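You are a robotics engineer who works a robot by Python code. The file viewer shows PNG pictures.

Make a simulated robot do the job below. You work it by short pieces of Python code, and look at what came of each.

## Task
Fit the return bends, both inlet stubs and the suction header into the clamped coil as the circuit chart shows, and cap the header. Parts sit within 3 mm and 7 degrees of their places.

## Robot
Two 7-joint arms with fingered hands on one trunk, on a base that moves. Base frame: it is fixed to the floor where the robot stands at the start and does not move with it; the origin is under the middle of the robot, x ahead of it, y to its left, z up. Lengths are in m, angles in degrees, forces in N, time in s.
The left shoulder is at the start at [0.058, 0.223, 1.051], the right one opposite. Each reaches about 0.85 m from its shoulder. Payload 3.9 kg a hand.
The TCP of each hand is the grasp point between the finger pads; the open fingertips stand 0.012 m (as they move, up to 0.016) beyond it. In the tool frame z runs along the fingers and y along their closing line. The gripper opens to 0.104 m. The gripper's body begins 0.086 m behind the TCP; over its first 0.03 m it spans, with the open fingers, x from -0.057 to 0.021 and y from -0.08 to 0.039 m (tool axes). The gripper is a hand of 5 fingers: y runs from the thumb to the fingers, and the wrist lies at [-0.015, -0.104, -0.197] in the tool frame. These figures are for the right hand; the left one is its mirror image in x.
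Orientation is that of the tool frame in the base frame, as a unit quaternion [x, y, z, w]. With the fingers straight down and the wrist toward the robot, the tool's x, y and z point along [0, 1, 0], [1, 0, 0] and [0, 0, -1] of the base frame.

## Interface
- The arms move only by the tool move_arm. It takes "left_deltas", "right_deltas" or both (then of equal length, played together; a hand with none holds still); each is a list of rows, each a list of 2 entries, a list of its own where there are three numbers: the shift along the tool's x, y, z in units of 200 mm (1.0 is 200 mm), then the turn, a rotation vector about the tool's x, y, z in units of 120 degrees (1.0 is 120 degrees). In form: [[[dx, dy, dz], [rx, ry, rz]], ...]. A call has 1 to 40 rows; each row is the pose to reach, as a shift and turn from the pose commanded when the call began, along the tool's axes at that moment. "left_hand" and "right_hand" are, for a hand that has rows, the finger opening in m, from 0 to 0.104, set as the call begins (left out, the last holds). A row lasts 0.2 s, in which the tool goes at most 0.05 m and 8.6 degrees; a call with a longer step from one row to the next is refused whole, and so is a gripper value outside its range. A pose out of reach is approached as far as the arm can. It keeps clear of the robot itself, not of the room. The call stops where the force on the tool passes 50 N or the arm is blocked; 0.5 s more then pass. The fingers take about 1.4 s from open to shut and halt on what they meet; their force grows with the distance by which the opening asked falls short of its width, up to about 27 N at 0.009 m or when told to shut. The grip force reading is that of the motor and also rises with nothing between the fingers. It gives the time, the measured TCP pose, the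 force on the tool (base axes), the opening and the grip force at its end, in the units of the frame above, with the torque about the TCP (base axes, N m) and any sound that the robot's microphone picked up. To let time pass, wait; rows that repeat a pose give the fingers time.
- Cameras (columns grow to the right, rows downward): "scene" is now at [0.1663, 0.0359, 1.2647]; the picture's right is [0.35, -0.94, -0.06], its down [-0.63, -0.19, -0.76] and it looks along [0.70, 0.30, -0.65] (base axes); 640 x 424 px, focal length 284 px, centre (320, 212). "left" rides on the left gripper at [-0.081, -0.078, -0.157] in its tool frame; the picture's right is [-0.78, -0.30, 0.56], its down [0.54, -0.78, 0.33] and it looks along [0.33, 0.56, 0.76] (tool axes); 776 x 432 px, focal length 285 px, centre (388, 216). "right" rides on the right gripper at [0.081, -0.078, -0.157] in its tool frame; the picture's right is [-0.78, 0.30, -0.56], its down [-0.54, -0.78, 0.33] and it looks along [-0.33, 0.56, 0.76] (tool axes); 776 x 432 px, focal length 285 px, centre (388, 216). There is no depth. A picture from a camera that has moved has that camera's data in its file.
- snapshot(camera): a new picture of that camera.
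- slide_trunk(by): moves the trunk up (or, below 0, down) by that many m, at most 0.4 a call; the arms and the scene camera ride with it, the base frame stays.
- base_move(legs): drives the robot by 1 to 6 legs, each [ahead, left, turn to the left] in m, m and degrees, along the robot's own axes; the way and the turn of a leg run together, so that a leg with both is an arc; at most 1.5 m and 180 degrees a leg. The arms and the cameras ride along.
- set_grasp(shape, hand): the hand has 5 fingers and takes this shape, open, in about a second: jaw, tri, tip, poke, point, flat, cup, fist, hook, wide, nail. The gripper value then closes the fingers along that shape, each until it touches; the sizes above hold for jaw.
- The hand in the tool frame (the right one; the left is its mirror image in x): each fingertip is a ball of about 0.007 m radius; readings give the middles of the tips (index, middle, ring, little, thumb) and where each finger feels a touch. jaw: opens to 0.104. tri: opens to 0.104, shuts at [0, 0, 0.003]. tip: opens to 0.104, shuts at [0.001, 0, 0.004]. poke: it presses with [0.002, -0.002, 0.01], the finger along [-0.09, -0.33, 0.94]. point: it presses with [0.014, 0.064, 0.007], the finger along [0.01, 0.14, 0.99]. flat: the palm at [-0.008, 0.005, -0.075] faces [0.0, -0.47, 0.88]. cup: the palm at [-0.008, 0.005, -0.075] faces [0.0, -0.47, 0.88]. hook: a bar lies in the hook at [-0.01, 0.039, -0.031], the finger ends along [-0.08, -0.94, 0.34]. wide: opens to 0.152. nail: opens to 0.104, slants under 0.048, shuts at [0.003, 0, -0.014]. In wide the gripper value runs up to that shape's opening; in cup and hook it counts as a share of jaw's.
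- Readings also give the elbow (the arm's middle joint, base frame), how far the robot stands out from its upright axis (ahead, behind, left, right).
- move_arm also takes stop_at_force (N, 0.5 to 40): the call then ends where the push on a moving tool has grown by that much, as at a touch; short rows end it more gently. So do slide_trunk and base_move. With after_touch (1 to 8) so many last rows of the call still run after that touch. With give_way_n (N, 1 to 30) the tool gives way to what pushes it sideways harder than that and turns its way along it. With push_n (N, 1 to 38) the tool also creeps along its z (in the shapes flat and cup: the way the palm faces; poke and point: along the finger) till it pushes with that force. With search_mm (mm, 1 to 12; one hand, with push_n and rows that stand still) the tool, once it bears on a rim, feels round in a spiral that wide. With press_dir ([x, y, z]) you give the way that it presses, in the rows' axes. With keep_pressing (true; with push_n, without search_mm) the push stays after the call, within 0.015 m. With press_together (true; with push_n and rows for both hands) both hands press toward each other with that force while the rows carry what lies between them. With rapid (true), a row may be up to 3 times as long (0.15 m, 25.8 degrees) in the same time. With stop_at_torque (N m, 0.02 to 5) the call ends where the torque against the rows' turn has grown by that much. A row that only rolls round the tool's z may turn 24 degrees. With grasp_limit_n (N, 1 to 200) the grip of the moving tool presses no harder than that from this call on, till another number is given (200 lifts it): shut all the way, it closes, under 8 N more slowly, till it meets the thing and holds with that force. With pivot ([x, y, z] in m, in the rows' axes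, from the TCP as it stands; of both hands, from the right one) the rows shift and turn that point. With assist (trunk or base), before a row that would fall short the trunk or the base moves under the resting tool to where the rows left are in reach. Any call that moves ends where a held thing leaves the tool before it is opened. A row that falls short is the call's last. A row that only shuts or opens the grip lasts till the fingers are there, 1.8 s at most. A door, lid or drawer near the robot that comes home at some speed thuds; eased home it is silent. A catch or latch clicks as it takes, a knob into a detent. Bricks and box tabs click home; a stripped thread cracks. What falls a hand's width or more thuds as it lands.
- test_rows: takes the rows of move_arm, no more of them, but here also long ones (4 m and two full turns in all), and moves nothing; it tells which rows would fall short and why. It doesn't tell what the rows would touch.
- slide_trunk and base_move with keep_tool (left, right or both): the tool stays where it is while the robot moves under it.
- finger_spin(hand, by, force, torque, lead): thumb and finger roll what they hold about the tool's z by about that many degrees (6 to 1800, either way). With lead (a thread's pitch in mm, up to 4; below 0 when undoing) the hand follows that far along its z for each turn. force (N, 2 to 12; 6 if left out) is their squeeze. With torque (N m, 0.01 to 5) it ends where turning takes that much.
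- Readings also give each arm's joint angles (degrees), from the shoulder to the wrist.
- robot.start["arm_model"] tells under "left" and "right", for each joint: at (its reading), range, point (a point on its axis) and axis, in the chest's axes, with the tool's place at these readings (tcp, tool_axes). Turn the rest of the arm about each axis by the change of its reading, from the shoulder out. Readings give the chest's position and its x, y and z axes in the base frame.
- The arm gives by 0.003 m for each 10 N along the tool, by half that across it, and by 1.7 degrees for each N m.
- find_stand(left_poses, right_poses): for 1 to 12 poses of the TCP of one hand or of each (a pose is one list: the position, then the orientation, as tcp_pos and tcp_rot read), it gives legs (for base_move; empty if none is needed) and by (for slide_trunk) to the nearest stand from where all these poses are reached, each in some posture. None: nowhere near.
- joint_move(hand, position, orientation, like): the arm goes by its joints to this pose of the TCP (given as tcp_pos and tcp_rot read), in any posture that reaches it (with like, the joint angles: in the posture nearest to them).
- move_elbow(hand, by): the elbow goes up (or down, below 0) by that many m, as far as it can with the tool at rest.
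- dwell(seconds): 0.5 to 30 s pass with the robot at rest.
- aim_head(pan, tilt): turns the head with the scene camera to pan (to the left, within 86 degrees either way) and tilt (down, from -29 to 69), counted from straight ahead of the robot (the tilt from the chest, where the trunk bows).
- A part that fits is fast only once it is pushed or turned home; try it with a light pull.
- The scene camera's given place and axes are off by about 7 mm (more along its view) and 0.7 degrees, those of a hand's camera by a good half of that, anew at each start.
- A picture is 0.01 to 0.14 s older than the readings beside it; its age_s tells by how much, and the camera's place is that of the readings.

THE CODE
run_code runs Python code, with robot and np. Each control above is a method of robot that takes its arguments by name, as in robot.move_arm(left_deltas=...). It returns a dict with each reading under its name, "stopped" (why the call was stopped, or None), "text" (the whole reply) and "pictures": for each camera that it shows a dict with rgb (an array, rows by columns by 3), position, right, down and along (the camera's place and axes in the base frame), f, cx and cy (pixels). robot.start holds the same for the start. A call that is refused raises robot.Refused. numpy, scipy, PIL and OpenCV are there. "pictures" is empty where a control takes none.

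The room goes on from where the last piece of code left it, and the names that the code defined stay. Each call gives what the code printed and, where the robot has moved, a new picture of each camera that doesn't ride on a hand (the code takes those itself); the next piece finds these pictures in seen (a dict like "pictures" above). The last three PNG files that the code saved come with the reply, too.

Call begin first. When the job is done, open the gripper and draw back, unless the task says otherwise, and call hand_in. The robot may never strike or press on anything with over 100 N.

Request:
begin()

```text
The code runs in /workdir/runs/start0.
time_s: 0.0
left_tcp_pos: [0.3463, 0.3087, 1.1934]
left_tcp_rot: [0.706, 0.708, -0.001, 0.0]
left_force: [-0.1, 0.5, -1.1]
left_torque: [0.02, 0.03, 0.0]
left_gripper_width: 0.1033
left_grip_force: 0.1
left_shape: jaw
left_fingertips: [[-0.006, 0.0572, 0.0024], [0.0111, 0.0583, 0.0047], [0.0276, 0.0602, 0.0004], [0.0426, 0.0575, -0.0194], [0.0003, -0.0592, 0.002]]
left_joint angles: [19.6, 123.2, 39.8, 108.8, 120.2, -88.0, 37.1]
left_elbow: [0.0389, 0.4894, 1.2389]
right_tcp_pos: [0.4371, -0.012, 1.2044]
right_tcp_rot: [0.707, 0.707, 0.0, 0.0]
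right_force: [-0.8, -0.6, 0.0]
right_torque: [0.02, -0.01, -0.02]
right_gripper_width: 0.1037
right_grip_force: 0.0
right_shape: jaw
right_fingertips: [[0.0058, 0.0584, 0.0026], [-0.0111, 0.0589, 0.0041], [-0.0283, 0.0591, -0.0004], [-0.0433, 0.0569, -0.019], [0.0002, -0.0586, 0.0025]]
right_joint angles: [138.5, 15.6, -71.3, 86.5, -89.2, 109.2, -108.7]
right_elbow: [0.3024, -0.2926, 1.2598]
trunk travel left (down, up): [-0.175, 0.216]
robot x, y, heading: [-0.003, 0.0014, 0.2]
stands out: [0.512, 0.424, 0.572, 0.363]
chest position: [0.0189, 0.0023, 1.0568]
chest axes: [[0.9859, -0.0002, -0.1672], [0.0, 1.0, -0.0014], [0.1672, 0.0014, 0.9859]]
head pan, tilt: [20.7, 31.7]
at 0 s; pictures: scene
```

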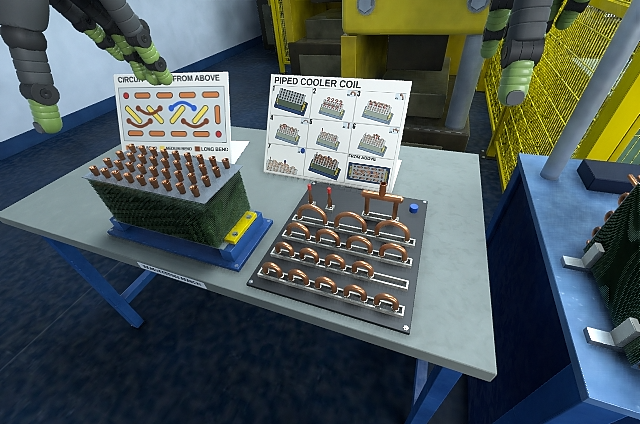

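```python
from PIL import Image
import json
print({k:v for k,v in robot.start.items() if k not in('pictures','text')})
def save(p,name,scale=1,crop=None):
    im=Image.fromarray(p['rgb'] if isinstance(p,dict) else p)
    if crop: im=im.crop(crop)
    if scale!=1: im=im.resize((int(im.width*scale),int(im.height*scale)),Image.LANCZOS)
    im.save(name)
P={}
for c in ['scene','left','right']:
    r=robot.snapshot(camera=c); P[c]=r['pictures'][c]
    print(c,{k:v for k,v in P[c].items() if k!='rgb'})
save(P['scene'],'s.png',3,(60,60,460,350))
save(P['left'],'l.png',2);save(P['right'],'r.png',2)
```

```text
{'stopped': None, 'time_s': 0.0, 'left_tcp_pos': [0.3463, 0.3087, 1.1934], 'left_tcp_rot': [0.706, 0.708, -0.001, 0.0], 'left_force': [-0.1, 0.5, -1.1], 'left_torque': [0.02, 0.03, 0.0], 'left_gripper_width': 0.1033, 'left_grip_force': 0.1, 'left_shape': 'jaw', 'left_fingertips': [[-0.006, 0.0572, 0.0024], [0.0111, 0.0583, 0.0047], [0.0276, 0.0602, 0.0004], [0.0426, 0.0575, -0.0194], [0.0003, -0.0592, 0.002]], 'left_joint angles': [19.6, 123.2, 39.8, 108.8, 120.2, -88.0, 37.1], 'left_elbow': [0.0389, 0.4894, 1.2389], 'right_tcp_pos': [0.4371, -0.012, 1.2044], 'right_tcp_rot': [0.707, 0.707, 0.0, 0.0], 'right_force': [-0.8, -0.6, 0.0], 'right_torque': [0.02, -0.01, -0.02], 'right_gripper_width': 0.1037, 'right_grip_force': 0.0, 'right_shape': 'jaw', 'right_fingertips': [[0.0058, 0.0584, 0.0026], [-0.0111, 0.0589, 0.0041], [-0.0283, 0.0591, -0.0004], [-0.0433, 0.0569, -0.019], [0.0002, -0.0586, 0.0025]], 'right_joint angles': [138.5, 15.6, -71.3, 86.5, -89.2, 109.2, -108.7], 'right_elbow': [0.3024, -0.2926, 1.2598], 'trunk travel left (down, up)': [-0.175, 0.216], 'robot x, y, heading': [-0.003, 0.0014, 0.2], 'stands out': [0.512, 0.424, 0.572, 0.363], 'chest position': [0.0189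, 0.0023, 1.0568], 'chest axes': [[0.9859, -0.0002, -0.1672], [0.0, 1.0, -0.0014], [0.1672, 0.0014, 0.9859]], 'head pan, tilt': [20.7, 31.7], 'arm_model': {'left': {'at': [19.59, 123.19, 39.8, 108.78, 120.19, -87.97, 37.05], 'range': [[-66.0, 170.0], [-23.0, 147.0], [-147.0, 147.0], [2.0, 144.0], [-164.0, 164.0], [-115.0, 115.0], [-172.0, 172.0]], 'point': [[0.0391, 0.1521, 0.0007], [0.0391, 0.2216, 0.0008], [0.021, 0.3037, 0.0516], [-0.0103, 0.4884, 0.1854], [0.0453, 0.4438, 0.2538], [0.1633, 0.32, 0.3679], [0.2033, 0.3201, 0.3302]], 'axis': [[0.0002, -1.0, -0.0014], [0.9419, -0.0002, 0.336], [0.1841, -0.8361, -0.5167], [0.8188, 0.4213, -0.3899], [-0.5741, 0.6018, -0.5552], [-0.4125, -0.7983, -0.4389], [-0.7272, -0.0016, 0.6864]], 'slides': [False, False, False, False, False, False, False], 'tcp': [0.2994, 0.3054, 0.191], 'tool_axes': [[-0.0014, 1.0, 0.0009], [0.9858, 0.0012, 0.1677], [0.1677, 0.0011, -0.9858]]}, 'right': {'at': [138.52, 15.6, -71.35, 86.47, -89.18, 109.21, -108.69], 'range': [[-66.0, 170.0], [-23.0, 147.0], [-147.0, 147.0], [2.0, 144.0], [-164.0, 164.0], [-115.0, 115.0], [-172.0, 172.0]], 'point': [[0.0392, -0.155, 0.0003], [0.0392, -0.2245, 0.0002], [0.1019, -0.251, 0.0711], [0.2467, -0.2947, 0.2447], [0.2564, -0.2147, 0.3019], [0.2498, -0.0309, 0.394], [0.2897, -0.0308, 0.3562]], 'axis': [[0.0002, -1.0, -0.0014], [0.7497, 0.0011, -0.6618], [0.6375, -0.2697, 0.7217], [-0.7671, -0.309, 0.5621], [-0.0319, 0.8937, 0.4476], [-0.6516, 0.321, -0.6873], [0.7262, 0.0021, -0.6875]], 'slides': [False, False, False, False, False, False, False], 'tcp': [0.3856, -0.0155, 0.2169], 'tool_axes': [[-0.0011, 1.0, 0.0019], [0.9861, 0.0008, 0.1662], [0.1662, 0.002, -0.9861]]}}}
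scene {'position': array([0.1663, 0.0359, 1.2647]), 'right': array([ 0.3481, -0.9357, -0.0577]), 'down': array([-0.6271, -0.1866, -0.7563]), 'along': array([ 0.6968,  0.2994, -0.6517]), 'f': 283.6, 'cx': 320.0, 'cy': 212.0, 'age_s': 0.053}
left {'position': array([0.2696, 0.2267, 1.3499]), 'right': array([-0.2962, -0.7782, -0.5538]), 'down': array([-0.7776,  0.5331, -0.3334]), 'along': array([ 0.5546,  0.3319, -0.763 ]), 'f': 285.2, 'cx': 388.0, 'cy': 216.0, 'age_s': 0.025}
right {'position': array([0.3593, 0.0688, 1.362 ]), 'right': array([ 0.2973, -0.7756,  0.5568]), 'down': array([-0.7769, -0.5355, -0.3311]), 'along': array([ 0.555 , -0.3342, -0.7618]), 'f': 285.2, 'cx': 388.0, 'cy': 216.0, 'age_s': 0.042}
at 0 s; pictures: s.png, l.png, r.png
```

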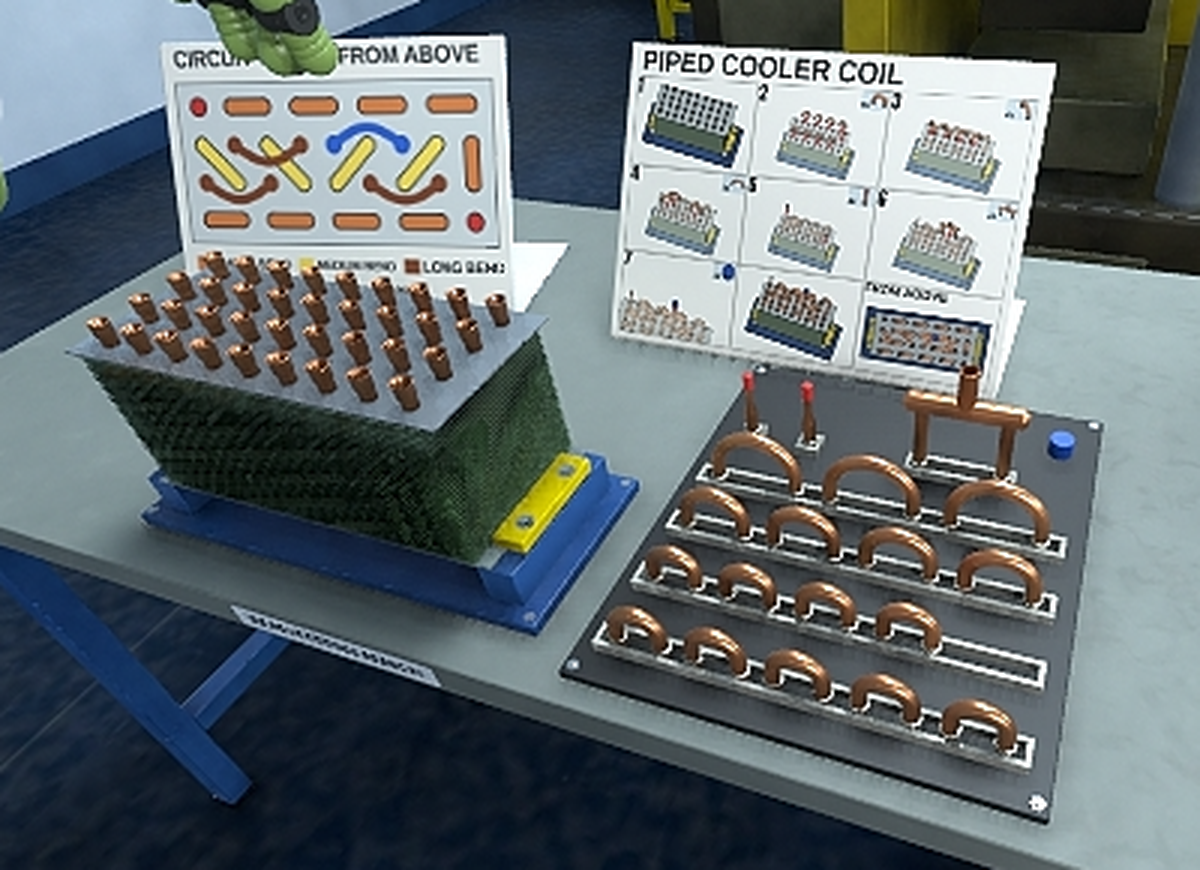

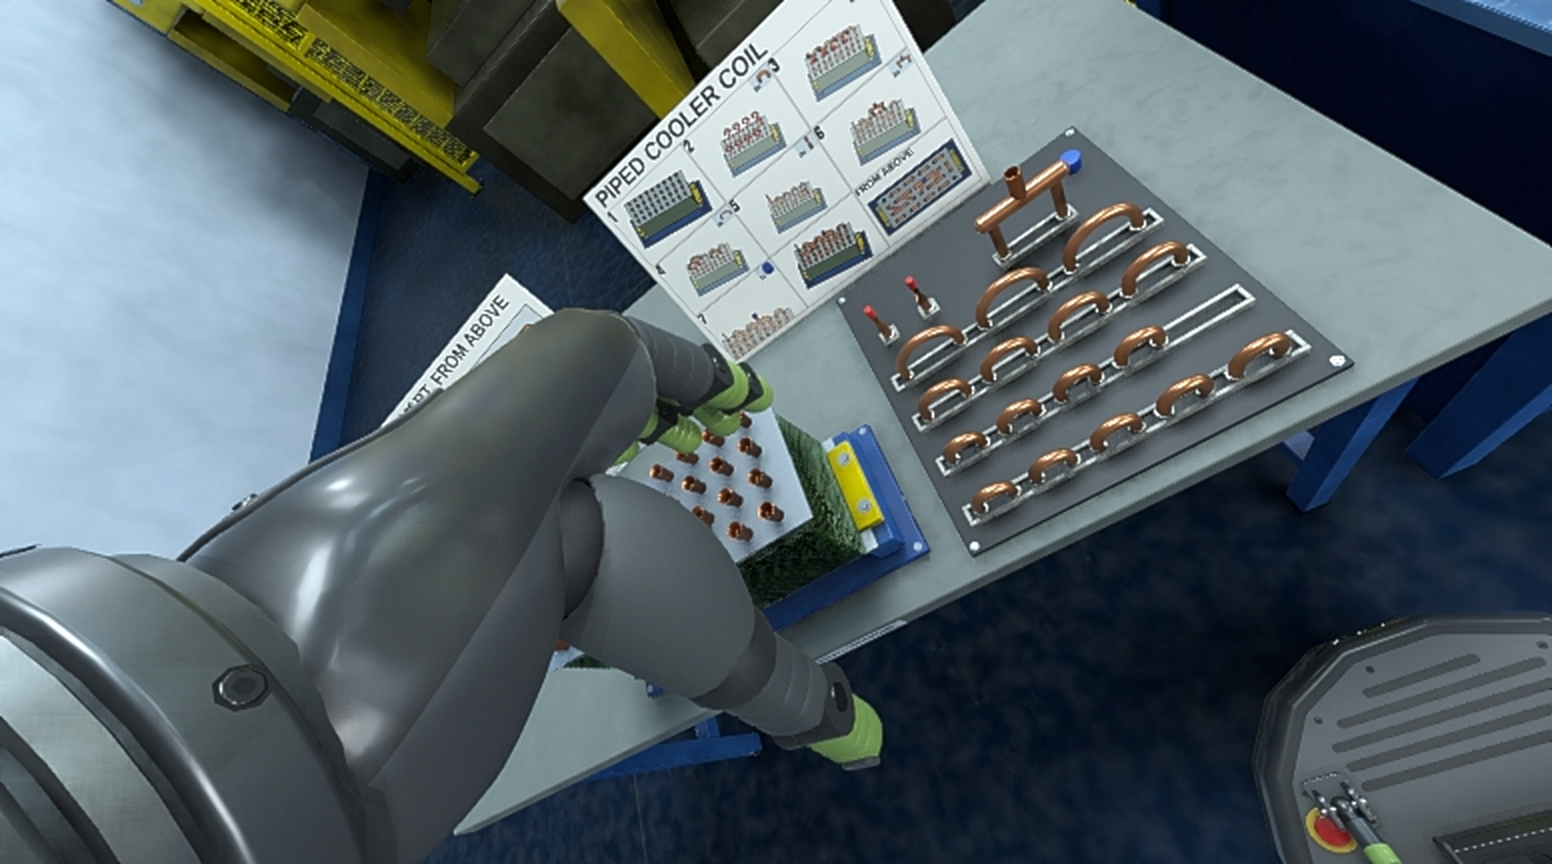

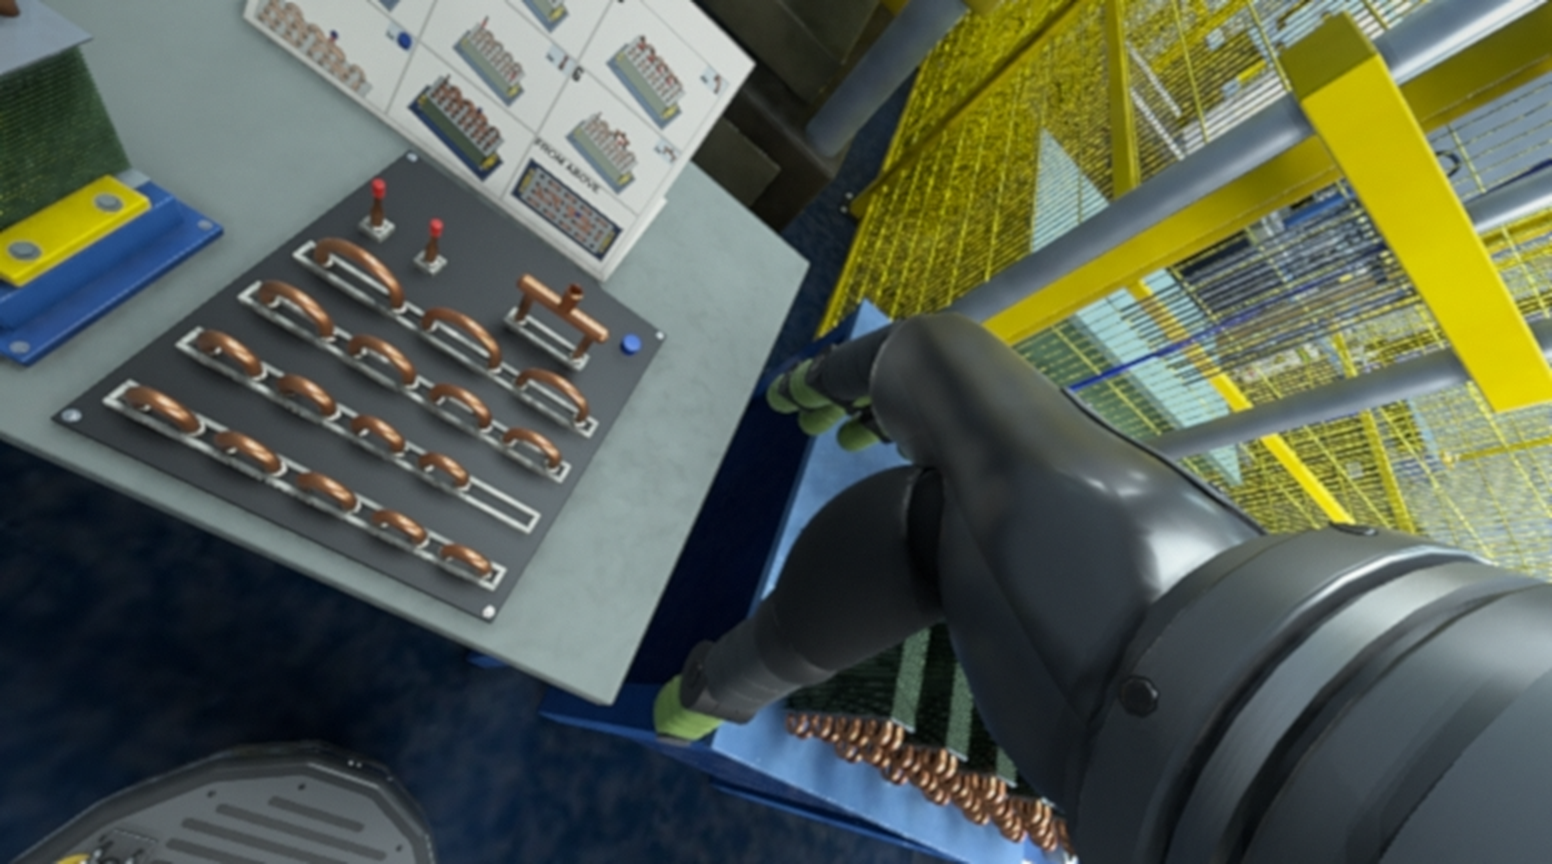

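```python
from scipy.spatial.transform import Rotation as Rot
np.set_printoptions(precision=4,suppress=True,linewidth=150)
def ray(p,u,v):
    d=p['along']+p['right']*(u-p['cx'])/p['f']+p['down']*(v-p['cy'])/p['f']
    return np.array(p['position']),d/np.linalg.norm(d)
def tri(obs):
    A=np.zeros((3,3));b=np.zeros(3)
    for p,u,v in obs:
        o,d=ray(p,u,v);M=np.eye(3)-np.outer(d,d);A+=M;b+=M@o
    x=np.linalg.solve(A,b)
    res=[np.linalg.norm(np.cross(x-ray(p,u,v)[0],ray(p,u,v)[1])) for p,u,v in obs]
    return x,np.array(res)
def onz(p,u,v,z):
    o,d=ray(p,u,v);return o+d*(z-o[2])/d[2]
def proj(p,X):
    X=np.asarray(X)-p['position']
    z=X@p['along']
    return np.stack([p['cx']+p['f']*(X@p['right'])/z,p['cy']+p['f']*(X@p['down'])/z],-1)
S=lambda u,v:(P['scene'],u/3+60,v/3+60)
L=lambda u,v:(P['left'],u/2,v/2)
R_=lambda u,v:(P['right'],u/2,v/2)
for n,o in dict(fl=[S(573,664),L(975,546),R_(71,415)],fr=[S(1038,803),L(1338,360),R_(489,611)],br=[S(1094,426),L(1070,132),R_(660,336)],bl=[S(762,370),L(842,300),R_(412,157)],cap=[S(1062,440),L(1072,158),R_(631,341)],
   stub=[S(748,376),L(870,311),R_(378,185)],hdr=[S(970,370),L(1013,172),R_(574,289)],coilfr=[S(437,430),L(813,520)],coilbr=[S(547,317),R_(92,38)],sock=[S(400,380),L(768,508)],
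   chartTL=[S(634,43),L(583,197)],chartTR=[S(1056,63),R_(755,65)]).items():
    print(n,*tri(o))
print(onz(*S(65,352),0.94))
```

```text
fl [0.4403 0.3241 0.7753] [0.0016 0.0054 0.0068]
fr [0.4346 0.0076 0.7872] [0.0017 0.0061 0.0077]
br [0.79   0.0063 0.7917] [0.0023 0.0037 0.0044]
bl [0.8025 0.3196 0.782 ] [0.0024 0.0035 0.0043]
cap [0.7467 0.0307 0.8059] [0.0029 0.0057 0.0074]
stub [0.701  0.2879 0.8505] [0.002  0.0044 0.0054]
hdr [0.6958 0.1044 0.8966] [0.0029 0.0047 0.0061]
coilfr [0.4706 0.3999 0.9424] [0.0022 0.0022]
coilbr [0.6219 0.4145 0.933 ] [0.0006 0.0006]
sock [0.485  0.4248 0.9685] [0.0018 0.0018]
chartTL [0.9554 0.4939 1.0379] [0.0042 0.0042]
chartTR [0.9629 0.0933 1.0324] [0.0021 0.0021]
[0.472  0.7406 0.94  ]
at 0 s; pictures: none, as the robot has not moved
```

```python
import time
ST={}
def upd(r):
    for k,v in r.items():
        if k not in('pictures','text'): ST[k]=v
    return r
upd(robot.start)
def pose(h): return np.array(ST[h+'_tcp_pos']),Rot.from_quat(ST[h+'_tcp_rot'])
r=upd(robot.slide_trunk(by=0.12)); print(r['text'])
r=upd(robot.base_move(legs=[[0,0.33,0]])); print(r['text'])
r=upd(robot.aim_head(pan=15,tilt=40))
```

```text
time_s: 2.1
left_tcp_pos: [0.3467, 0.3094, 1.3126]
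left_tcp_rot: [0.706, 0.708, -0.001, 0.002]
left_force: [0.0, 0.3, -0.6]
left_torque: [-0.01, -0.01, 0.03]
left_gripper_width: 0.1033
left_grip_force: 0.0
left_shape: jaw
left_fingertips: [[-0.006, 0.0572, 0.0024], [0.0111, 0.0583, 0.0047], [0.0276, 0.0602, 0.0004], [0.0426, 0.0575, -0.0194], [0.0003, -0.0592, 0.002]]
left_joint angles: [10.5, 128.7, 32.3, 106.3, 121.6, -78.9, 33.4]
left_elbow: [0.0067, 0.4745, 1.3921]
right_tcp_pos: [0.4358, -0.0118, 1.3246]
right_tcp_rot: [0.706, 0.708, -0.004, 0.0]
right_force: [0.7, 0.6, 0.0]
right_torque: [-0.02, -0.01, -0.02]
right_gripper_width: 0.1037
right_grip_force: 0.1
right_shape: jaw
right_fingertips: [[0.0058, 0.0584, 0.0026], [-0.0111, 0.0589, 0.0041], [-0.0283, 0.0591, -0.0004], [-0.0433, 0.0569, -0.019], [0.0002, -0.0586, 0.0025]]
right_joint angles: [128.5, 14.5, -73.3, 81.6, -92.8, 106.5, -113.6]
right_elbow: [0.2761, -0.2855, 1.3747]
trunk travel left (down, up): [-0.295, 0.096]
robot x, y, heading: [-0.003, 0.0014, 0.2]
stands out: [0.512, 0.371, 0.555, 0.357]
chest position: [-0.019, 0.0013, 1.181]
chest axes: [[0.9994, -0.0001, -0.0359], [0.0, 1.0, -0.0014], [0.0359, 0.0014, 0.9994]]
head pan, tilt: [20.7, 31.7]
time_s: 5.2
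left_tcp_pos: [0.3472, 0.6415, 1.3134]
left_tcp_rot: [0.707, 0.707, 0.001, 0.001]
left_force: [-0.4, 0.2, -0.9]
left_torque: [0.02, 0.01, -0.02]
left_gripper_width: 0.1033
left_grip_force: 0.0
left_shape: jaw
left_fingertips: [[-0.006, 0.0572, 0.0024], [0.0111, 0.0583, 0.0047], [0.0276, 0.0602, 0.0004], [0.0426, 0.0575, -0.0194], [0.0003, -0.0592, 0.002]]
left_joint angles: [10.5, 128.8, 32.4, 106.2, 121.7, -78.9, 33.5]
left_elbow: [0.0051, 0.8086, 1.392]
right_tcp_pos: [0.4351, 0.3198, 1.3251]
right_tcp_rot: [0.707, 0.708, -0.003, 0.0]
right_force: [-0.3, 0.0, -0.9]
right_torque: [0.01, 0.03, 0.0]
right_gripper_width: 0.1037
right_grip_force: 0.0
right_shape: jaw
right_fingertips: [[0.0058, 0.0584, 0.0026], [-0.0111, 0.0589, 0.0041], [-0.0283, 0.0591, -0.0004], [-0.0433, 0.0569, -0.019], [0.0002, -0.0586, 0.0025]]
right_joint angles: [128.6, 14.6, -73.3, 81.6, -92.8, 106.5, -113.6]
right_elbow: [0.2769, 0.0481, 1.3748]
trunk travel left (down, up): [-0.295, 0.097]
robot x, y, heading: [-0.0031, 0.3328, -0.1]
stands out: [0.512, 0.371, 0.554, 0.358]
chest position: [-0.0194, 0.3349, 1.1788]
chest axes: [[0.9994, -0.0015, -0.0355], [0.0014, 1.0, -0.0013], [0.0355, 0.0013, 0.9994]]
head pan, tilt: [20.7, 31.7]
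at 6 s; pictures: scene
```

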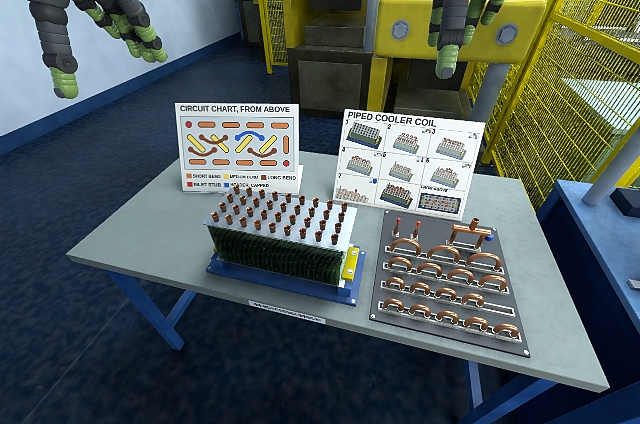

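```python
R0=Rot.from_matrix(np.array([[0,1,0],[1,0,0],[0,0,-1]]).T)
def Rz(a): return Rot.from_euler('z',a,degrees=True)
def Ry(a): return Rot.from_euler('y',a,degrees=True)
def Rx(a): return Rot.from_euler('x',a,degrees=True)
def rows_to(h,pos,rot=None,step=0.04,astep=7.5,start=None,nmin=1):
    p0,r0=pose(h) if start is None else start
    if rot is None: rot=r0
    d=r0.inv().apply(np.array(pos)-p0); rv=(r0.inv()*rot).as_rotvec(degrees=True)
    n=int(max(nmin,np.ceil(np.linalg.norm(d)/step),np.ceil(np.linalg.norm(rv)/astep)))
    return [[list(map(float,d*k/n/0.2)),list(map(float,rv*k/n/120))] for k in range(1,n+1)]
def brief(h):
    print(h,'t',ST['time_s'],'pos',ST[h+'_tcp_pos'],'rot',np.round((pose(h)[1]*R0.inv()).as_rotvec(degrees=True),1),'F',ST[h+'_force'],'w',ST[h+'_gripper_width'],'g',ST[h+'_grip_force'],'j',ST[h+'_joint angles'],'stop',ST['stopped'])
def move(h,pos,rot=None,step=0.04,astep=7.5,hand=None,quiet=False,hold=0,**kw):
    rows=rows_to(h,pos,rot,step,astep)
    rows+= [rows[-1]]*hold
    assert len(rows)<=40,len(rows)
    a={h+'_deltas':rows}
    if hand is not None: a[h+'_hand']=hand
    r=upd(robot.move_arm(**a,**kw))
    if not quiet or r['stopped']: brief(h)
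    return r
def test(h,pos,rot=None):
    r=robot.test_rows(**{h+'_deltas':rows_to(h,pos,rot,0.06,12)})
    return r['text']
def snap(c):
    r=robot.snapshot(camera=c); p=r['pictures'][c]; upd(r)
    if c!='scene': p['tcp']=pose(c)
    return p
# camera in tool
pl=P['left']; p0=np.array(robot.start['left_tcp_pos']); r0=Rot.from_quat(robot.start['left_tcp_rot'])
print(r0.inv().apply(pl['position']-p0), r0.inv().apply([pl['right'],pl['down'],pl['along']]))
print(test('left',[0.62,0.70,1.12],Rz(-30)*Ry(-25)*R0))
print(test('left',[0.55,0.55,1.15],R0))
print(test('left',[0.55,0.15,1.0],R0))
print(test('right',[0.55,0.15,1.0],R0))
print(test('right',[0.55,0.7,1.05],R0))
```

```text
[-0.082  -0.0772 -0.1563] [[-0.7766 -0.2976  0.5553]
 [ 0.5358 -0.7756  0.3337]
 [ 0.3314  0.5566  0.7617]]
every row is in reach
left fingertips at the last pose, as now bent (base frame): [[0.663, 0.666, 1.144], [0.673, 0.68, 1.143], [0.681, 0.695, 1.147], [0.679, 0.713, 1.163], [0.574, 0.724, 1.095]]
every row is in reach
left fingertips at the last pose, as now bent (base frame): [[0.608, 0.542, 1.149], [0.609, 0.559, 1.148], [0.61, 0.576, 1.152], [0.607, 0.591, 1.171], [0.491, 0.548, 1.15]]
left hand would fall short: row 6, 7, 8, 9, 10, 11 (row 6: joint 2 at its end (1 is at the shoulder); short by 0.05 m and 0.0 degrees; another posture of the arm reaches the last pose; with assist the robot looks for a place from which the rows are in reach)
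left fingertips at the last pose, as now bent (base frame): [[0.608, 0.142, 1.0], [0.609, 0.159, 0.999], [0.61, 0.176, 1.003], [0.607, 0.191, 1.022], [0.491, 0.148, 1.0]]
every row is in reach
right fingertips at the last pose, as now bent (base frame): [[0.608, 0.155, 0.997], [0.609, 0.138, 0.996], [0.609, 0.121, 1.0], [0.607, 0.106, 1.019], [0.491, 0.149, 0.998]]
right hand would fall short: row 6, 7, 8, 9 (row 6: the arm would meet the robot's body; short by 0.043 m and 0.0 degrees; no clear posture reaches the last pose from here; it does with the base 0.141 m ahead and 0.141 to the left; with assist the robot looks for a place from which the rows are in reach)
right fingertips at the last pose, as now bent (base frame): [[0.609, 0.704, 1.048], [0.61, 0.687, 1.047], [0.61, 0.67, 1.051], [0.608, 0.655, 1.07], [0.492, 0.699, 1.049]]
at 6 s; pictures: scene
```

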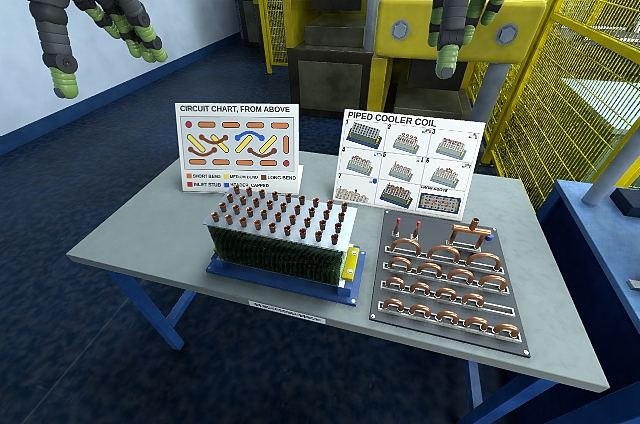

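```python
s2=seen['scene']
print(tri([S(162,37),(s2,175,103)]),tri([S(505,35),(s2,299,104)]))
print(tri([S(634,43),(s2,346,109)]),tri([S(1056,63),(s2,485,121)]),tri([S(613,335),(s2,333,202)]))
r=move('left',[0.62,0.70,1.14],Rz(-10)*Ry(-25)*R0)
p=snap('left'); save(p,'l.png',2)
```

```text
(array([0.9   , 1.0836, 1.0296]), array([0.0038, 0.0038])) (array([0.9854, 0.6713, 1.0281]), array([0.0003, 0.0003]))
(array([0.9813, 0.5121, 1.0278]), array([0.0009, 0.0009])) (array([0.9983, 0.0973, 1.0239]), array([0.0022, 0.0022])) (array([0.8351, 0.5132, 0.7636]), array([0.0037, 0.0037]))
left t 9.3 pos [0.6191, 0.6967, 1.1424] rot [ -2.3 -25.2  -9.9] F [0.0, 0.3, -0.3] w 0.1037 g 0.0 j [-35.5, 125.4, 31.1, 90.2, 95.1, -18.3, 25.4] stop None
at 9 s; pictures: scene, l.png
```

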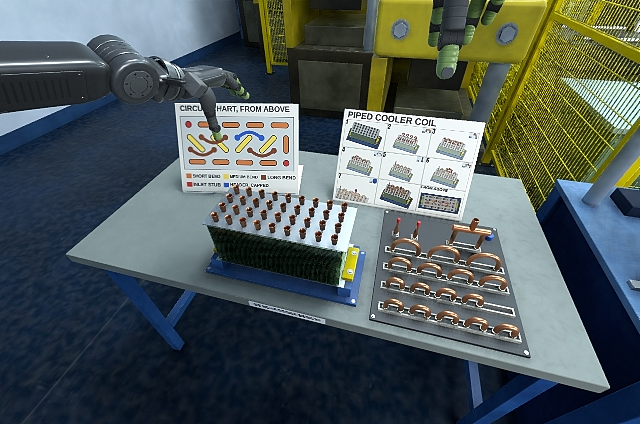

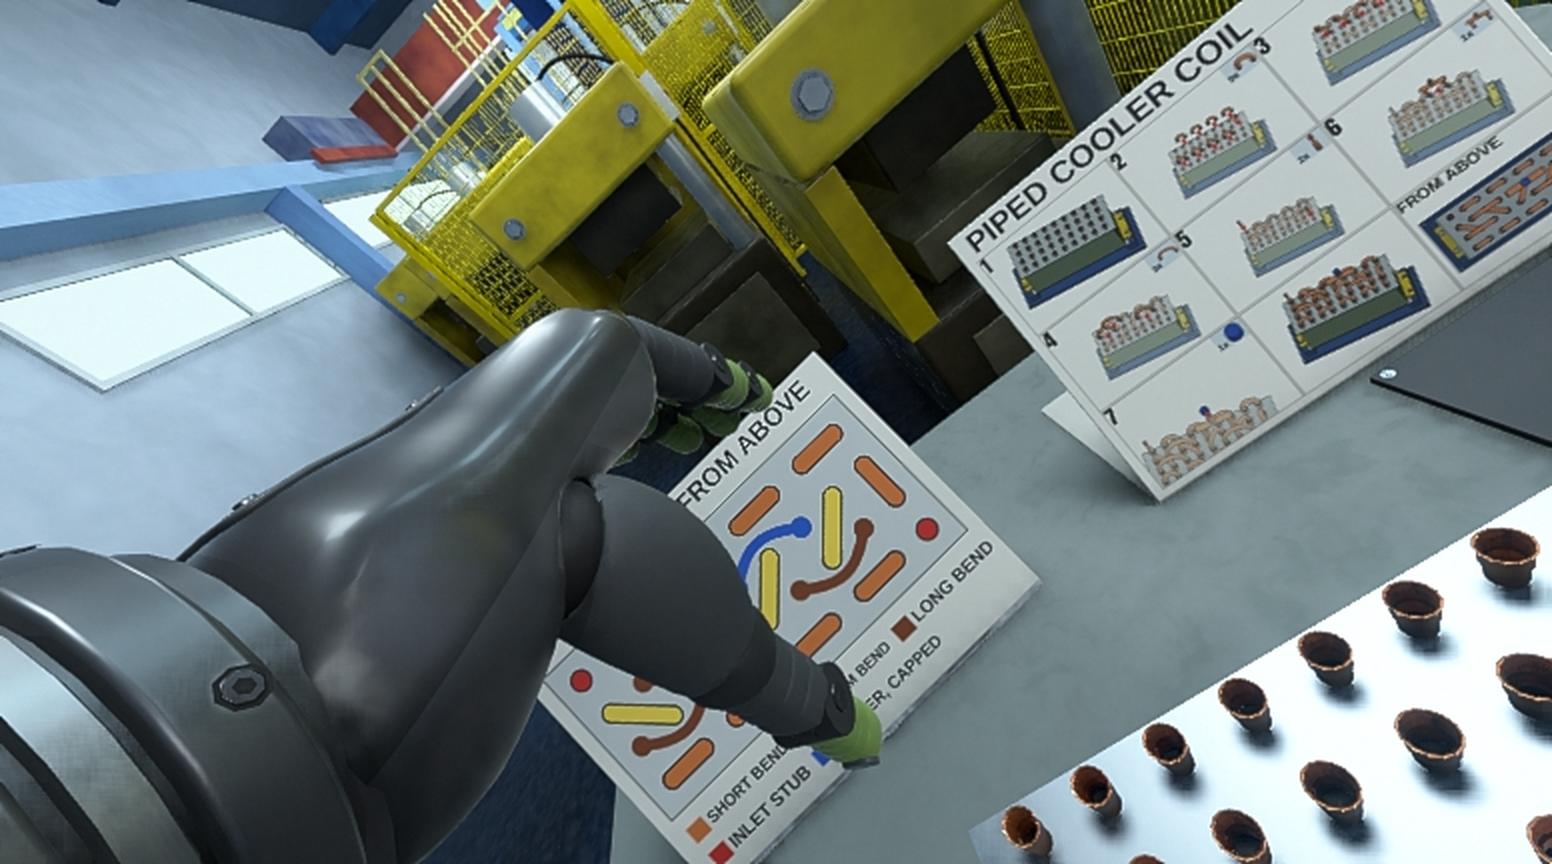

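```python
import cv2
def virt(p,target,fov_m,size=(1200,800),up=(0,0,1)):
    o=np.array(p['position']); a=np.array(target)-o; D=np.linalg.norm(a); a/=D
    r=np.cross(a,up); r/=np.linalg.norm(r); d=np.cross(a,r)
    f=size[0]*D/fov_m
    u,v=np.meshgrid(np.arange(size[0]),np.arange(size[1]))
    X=o+a+r*((u-size[0]/2)/f)[...,None]+d*((v-size[1]/2)/f)[...,None]
    uv=proj(p,X).astype(np.float32)-0.5
    im=cv2.remap(p['rgb'],uv[...,0],uv[...,1],cv2.INTER_CUBIC)
    return dict(rgb=im,position=o,along=a,right=r,down=d,f=f,cx=size[0]/2,cy=size[1]/2)
pA=p
save(virt(pA,[0.9,0.3,0.9],0.55),'a.png')
r=move('left',[0.62,0.92,1.14],Rz(15)*Ry(-25)*R0)
p=snap('left'); save(p,'l.png',2); pB=p
save(virt(p,[0.87,0.87,0.9],0.55),'b.png')
```

```text
left t 11.8 pos [0.6208, 0.9203, 1.1372] rot [  3.4 -24.3  14.9] F [-0.4, -0.9, 0.0] w 0.1037 g 0.0 j [-38.7, 120.3, 27.8, 67.5, 97.9, -23.9, 22.0] stop None
at 12 s; pictures: scene, a.png, l.png, b.png
```

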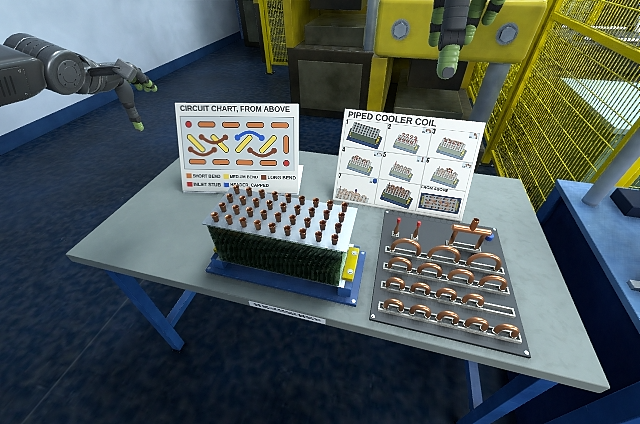

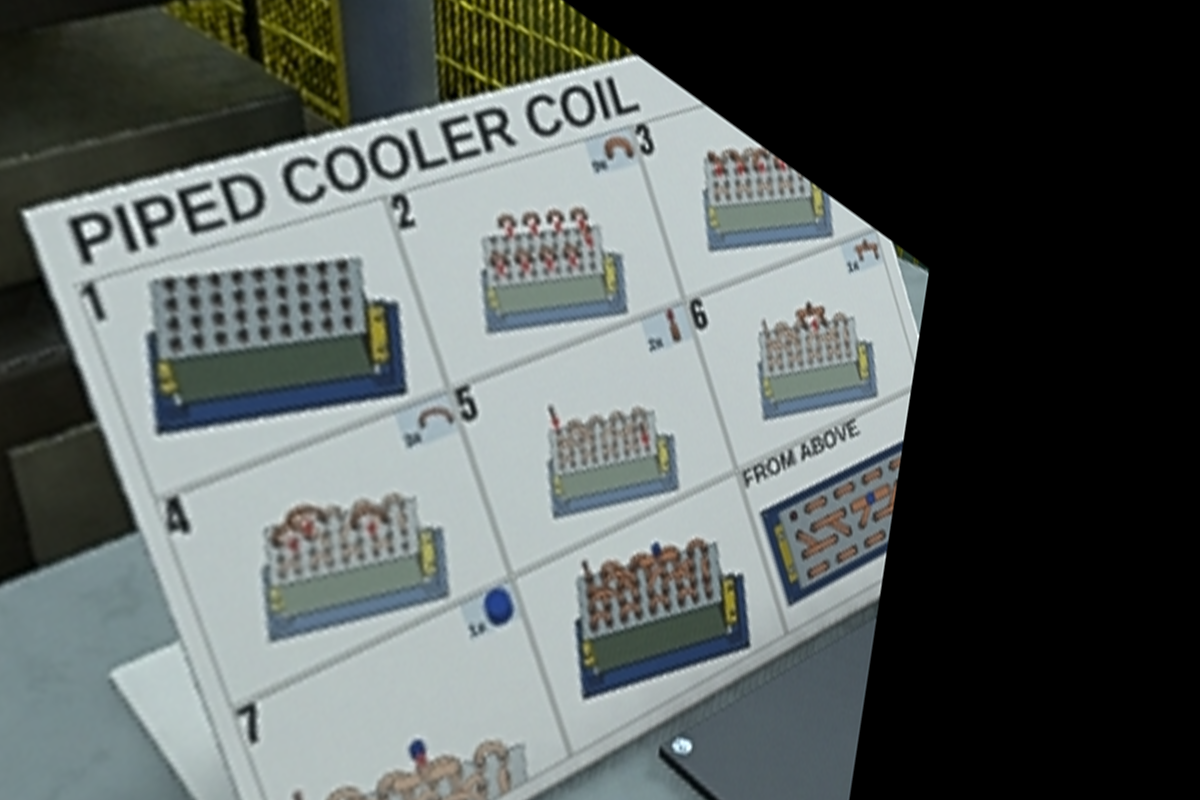

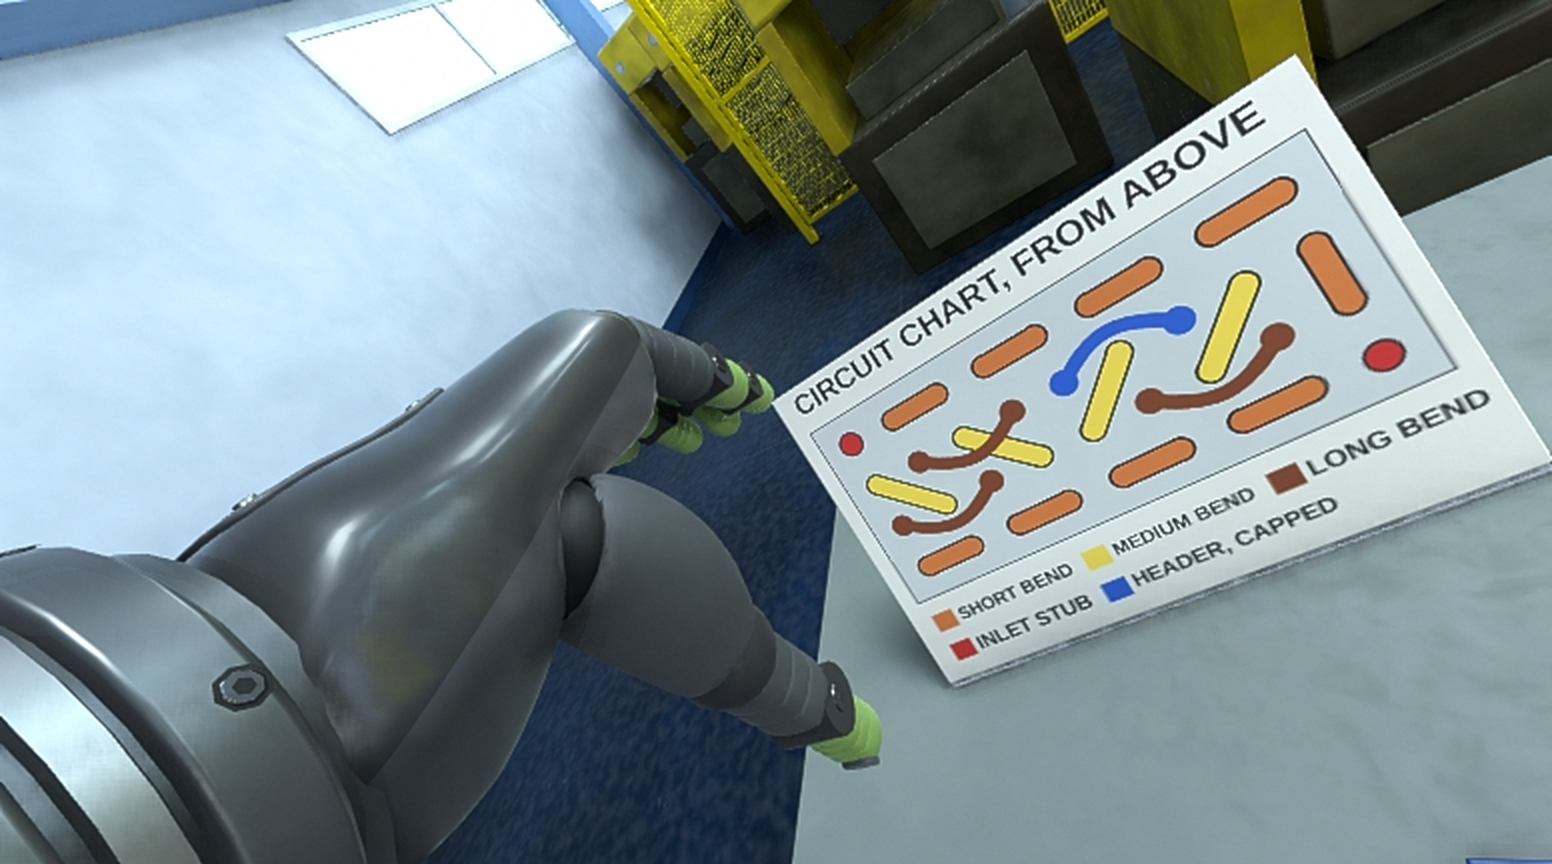

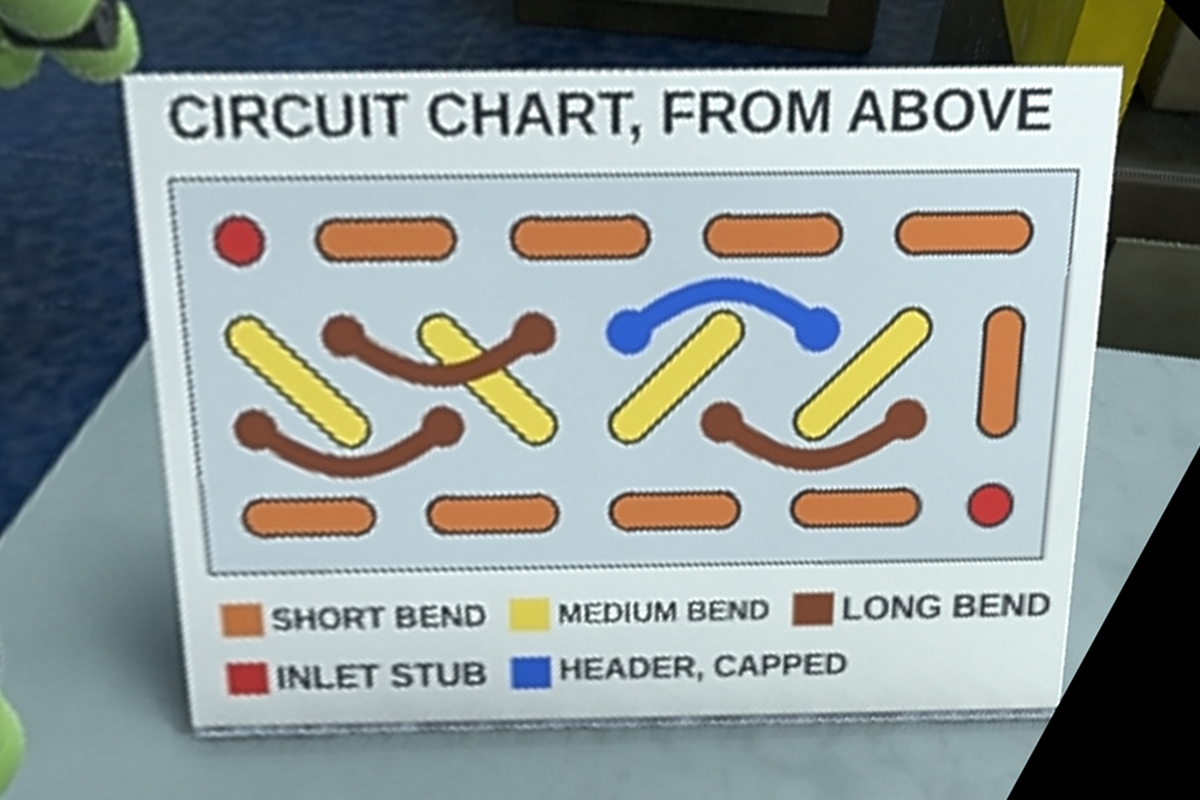

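```python
from scipy.optimize import least_squares
AM=robot.start['arm_model']
def fk(h,q,full=False):
    m=AM[h]; R=np.eye(3); t=np.zeros(3); pts=[]
    for i in range(7):
        a=np.array(m['axis'][i]);a/=np.linalg.norm(a); c=np.array(m['point'][i])
        pts.append(R@c+t)
        Ri=Rot.from_rotvec(a*np.radians(q[i]-m['at'][i])).as_matrix()
        t=R@(c-Ri@c)+t; R=R@Ri
    p=R@np.array(m['tcp'])+t; Rt=R@np.array(m['tool_axes']).T
    return (p,Rt,np.array(pts)) if full else (p,Rt)
def chest(): return np.array(ST['chest position']),np.array(ST['chest axes']).T
c,C=chest()
for h in ['left','right']:
    p,Rt,pts=fk(h,ST[h+'_joint angles'],True); print(c+C@p,ST[h+'_tcp_pos']); print(pts@C.T+c)
def ik(h,pos,rot,q0,ch=None,w=0.002):
    c,C=ch if ch else chest()
    pt=C.T@(np.array(pos)-c); Rt=C.T@rot.as_matrix()
    lo,hi=np.array(AM[h]['range']).T
    def f(q):
        p,R=fk(h,q)
        return np.r_[(p-pt)*1000,Rot.from_matrix(R@Rt.T).as_rotvec(degrees=True)*3,w*(q-q0)]
    s=least_squares(f,np.clip(q0,lo+3.1,hi-3.1),bounds=(lo+3,hi-3))
    return s.x,np.linalg.norm(s.fun[:6])
rng=np.random.default_rng(0)
for h,by in [('left',0.15),('right',0.58)]:
    ch=(np.array([0.05,by,1.18]),np.eye(3))
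    lo,hi=np.array(AM[h]['range']).T
    sols=[]
    for k in range(14):
        q,e=ik(h,[0.55,0.45,1.0],R0,rng.uniform(lo,hi),ch)
        if e<1: 
            pts=fk(h,q,True)[2]; print(h,np.round(q),'elbow',np.round(pts[3]+ch[0],2))
```

```text
[0.6203 0.9191 1.1396] [0.6208, 0.9203, 1.1372]
[[0.0209 0.4878 1.1789]
 [0.021  0.5573 1.1788]
 [0.0535 0.6421 1.2163]
 [0.148  0.8353 1.2984]
 [0.2425 0.864  1.2973]
 [0.4457 0.8868 1.2756]
 [0.4923 0.8996 1.2494]]
[0.4354 0.3191 1.3257] [0.4374, 0.32, 1.3251]
[[0.0206 0.1807 1.1791]
 [0.0205 0.1112 1.1791]
 [0.0968 0.0863 1.2357]
 [0.2755 0.0464 1.3754]
 [0.3039 0.1238 1.4298]
 [0.3319 0.3048 1.5235]
 [0.3647 0.3046 1.4794]]
left [ 136.  -20.  144.  116.  -71.  -41. -100.] elbow [0.32 0.27 1.39]
left [ 136.  -20.  144.  116.  -71.  -41. -100.] elbow [0.32 0.27 1.39]
left [  42.   51.  -23.  116. -131.   94. -146.] elbow [0.24 0.62 1.04]
left [  64.   66.  -55.  116. -121.   78. -134.] elbow [0.23 0.66 1.13]
left [ 113.   68. -115.  116. -114.   60. -124.] elbow [0.22 0.67 1.23]
left [  89.   69.  -86.  116. -117.   68. -129.] elbow [0.22 0.67 1.18]
left [  35.   25.    1.  116.   27. -112.   11.] elbow [0.28 0.51 0.95]
left [-31. 144.   8. 116.  72. -21.  78.] elbow [0.24 0.56 1.4 ]
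left [ 114.   67. -116.  116. -113.   59. -124.] elbow [0.22 0.67 1.23]
right [  59.   32.  -48.  117.   38. -105.   56.] elbow [0.34 0.2  1.04]
right [  49.   22.  -35.  117.   27. -112.   44.] elbow [0.33 0.24 0.99]
right [  85.   42.  -80.  117. -126.   87. -107.] elbow [0.35 0.15 1.16]
right [  52.   25.  -39.  117. -149.  110. -132.] elbow [0.34 0.23 1.01]
right [  49.   22.  -35.  117.   27. -112.   44.] elbow [0.33 0.24 0.99]
right [-60. 144.  57. 117.  66. -61.  89.] elbow [0.33 0.18 1.31]
at 12 s; pictures: none, as the robot has not moved
```

```python
def PZ(p,r): return [float(x) for x in p]+[float(x) for x in r.as_quat()]
for h,sg in [('left',-1),('right',1)]:
    ps=[PZ([0.47,0.04,0.81],R0),PZ([0.75,0.03,0.80],R0),PZ([0.70,0.29,0.84],R0),PZ([0.47,0.29,0.81],R0),PZ([0.6,0.72,1.03],R0),PZ([0.485,0.72,1.03],R0),PZ([0.485,0.42,1.03],R0),
        PZ([0.54,0.43,1.03],Rz(90*sg)*R0),PZ([0.54,0.7,1.03],Rz(45)*R0),PZ([0.54,0.48,1.03],Rz(-45)*R0)]
    r=robot.find_stand(**{h+'_poses':ps}); print(h,r['text'])
```

```text
left legs: [[0.15, -0.225, 0.0]]
by: 0.0
right legs: [[0.15, 0.075, 0.0], [0.0, 0.0, 15.0]]
by: 0.0
at 12 s; pictures: scene
```

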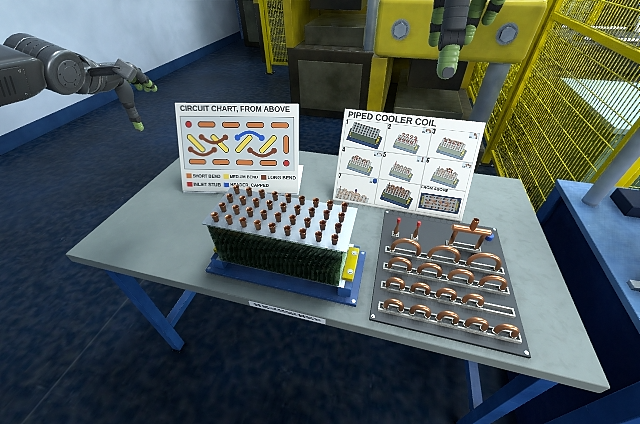

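```python
r=move('left',[0.45,0.62,1.17],R0)
ims=[]
def grip(h,w,n=1,**kw):
    r=upd(robot.move_arm(**{h+'_deltas':[[[0,0,0],[0,0,0]]]*n,h+'_hand':w},**kw)); return r
ims2=[]
for sh in ['tip','tri','nail']:
    r=upd(robot.set_grasp(shape=sh,hand='left'))
    for w in [0.03,0.012]:
        r=grip('left',w); print(sh,w,ST['left_gripper_width'],ST['left_fingertips'])
    ps=snap('scene'); pl=snap('left')
    ims.append(virt(ps,np.array(ST['left_tcp_pos'])+[0,0,0.05],0.22,(500,500))['rgb'])
    ims2.append(cv2.resize(pl['rgb'][130:380,200:450],(500,500),interpolation=cv2.INTER_CUBIC))
save(np.vstack([np.hstack(ims),np.hstack(ims2)]),'a.png')
```

```text
left t 14.3 pos [0.4469, 0.6237, 1.1711] rot [-0.2 -0.5  0.2] F [-0.7, 0.2, 0.0] w 0.1037 g 0.0 j [-10.2, 130.6, 27.0, 113.3, 104.6, -54.2, 45.2] stop None
tip 0.03 0.0333 [[0.0007, 0.022, 0.0044], [0.0095, -0.0044, -0.0469], [0.0246, -0.0074, -0.0555], [0.0376, -0.0077, -0.0623], [-0.0005, -0.0242, 0.0028]]
tip 0.012 0.0097 [[-0.0011, 0.0127, 0.0044], [0.0095, -0.0044, -0.0469], [0.0252, -0.0071, -0.0565], [0.0353, -0.0082, -0.0624], [-0.0001, -0.0132, 0.0036]]
tri 0.03 0.0284 [[-0.0071, 0.0223, 0.004], [0.0094, 0.022, 0.0045], [0.0246, -0.0069, -0.0552], [0.0363, -0.0082, -0.061], [-0.0004, -0.0228, 0.0033]]
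tri 0.012 0.0108 [[-0.0076, 0.0135, 0.0037], [0.0099, 0.0128, 0.0044], [0.0242, -0.0071, -0.0556], [0.0362, -0.008, -0.0614], [0.0001, -0.013, 0.0028]]
nail 0.03 0.0291 [[-0.0016, 0.0225, -0.0134], [0.0085, -0.0042, -0.0469], [0.0242, -0.0071, -0.0549], [0.0362, -0.008, -0.0614], [-0.0019, -0.0221, -0.015]]
nail 0.012 0.012 [[-0.0028, 0.0112, -0.0154], [0.0093, -0.003, -0.0477], [0.025, -0.0067, -0.056], [0.0359, -0.0077, -0.0626], [-0.0032, -0.0132, -0.0158]]
at 27 s; pictures: scene, a.png
```

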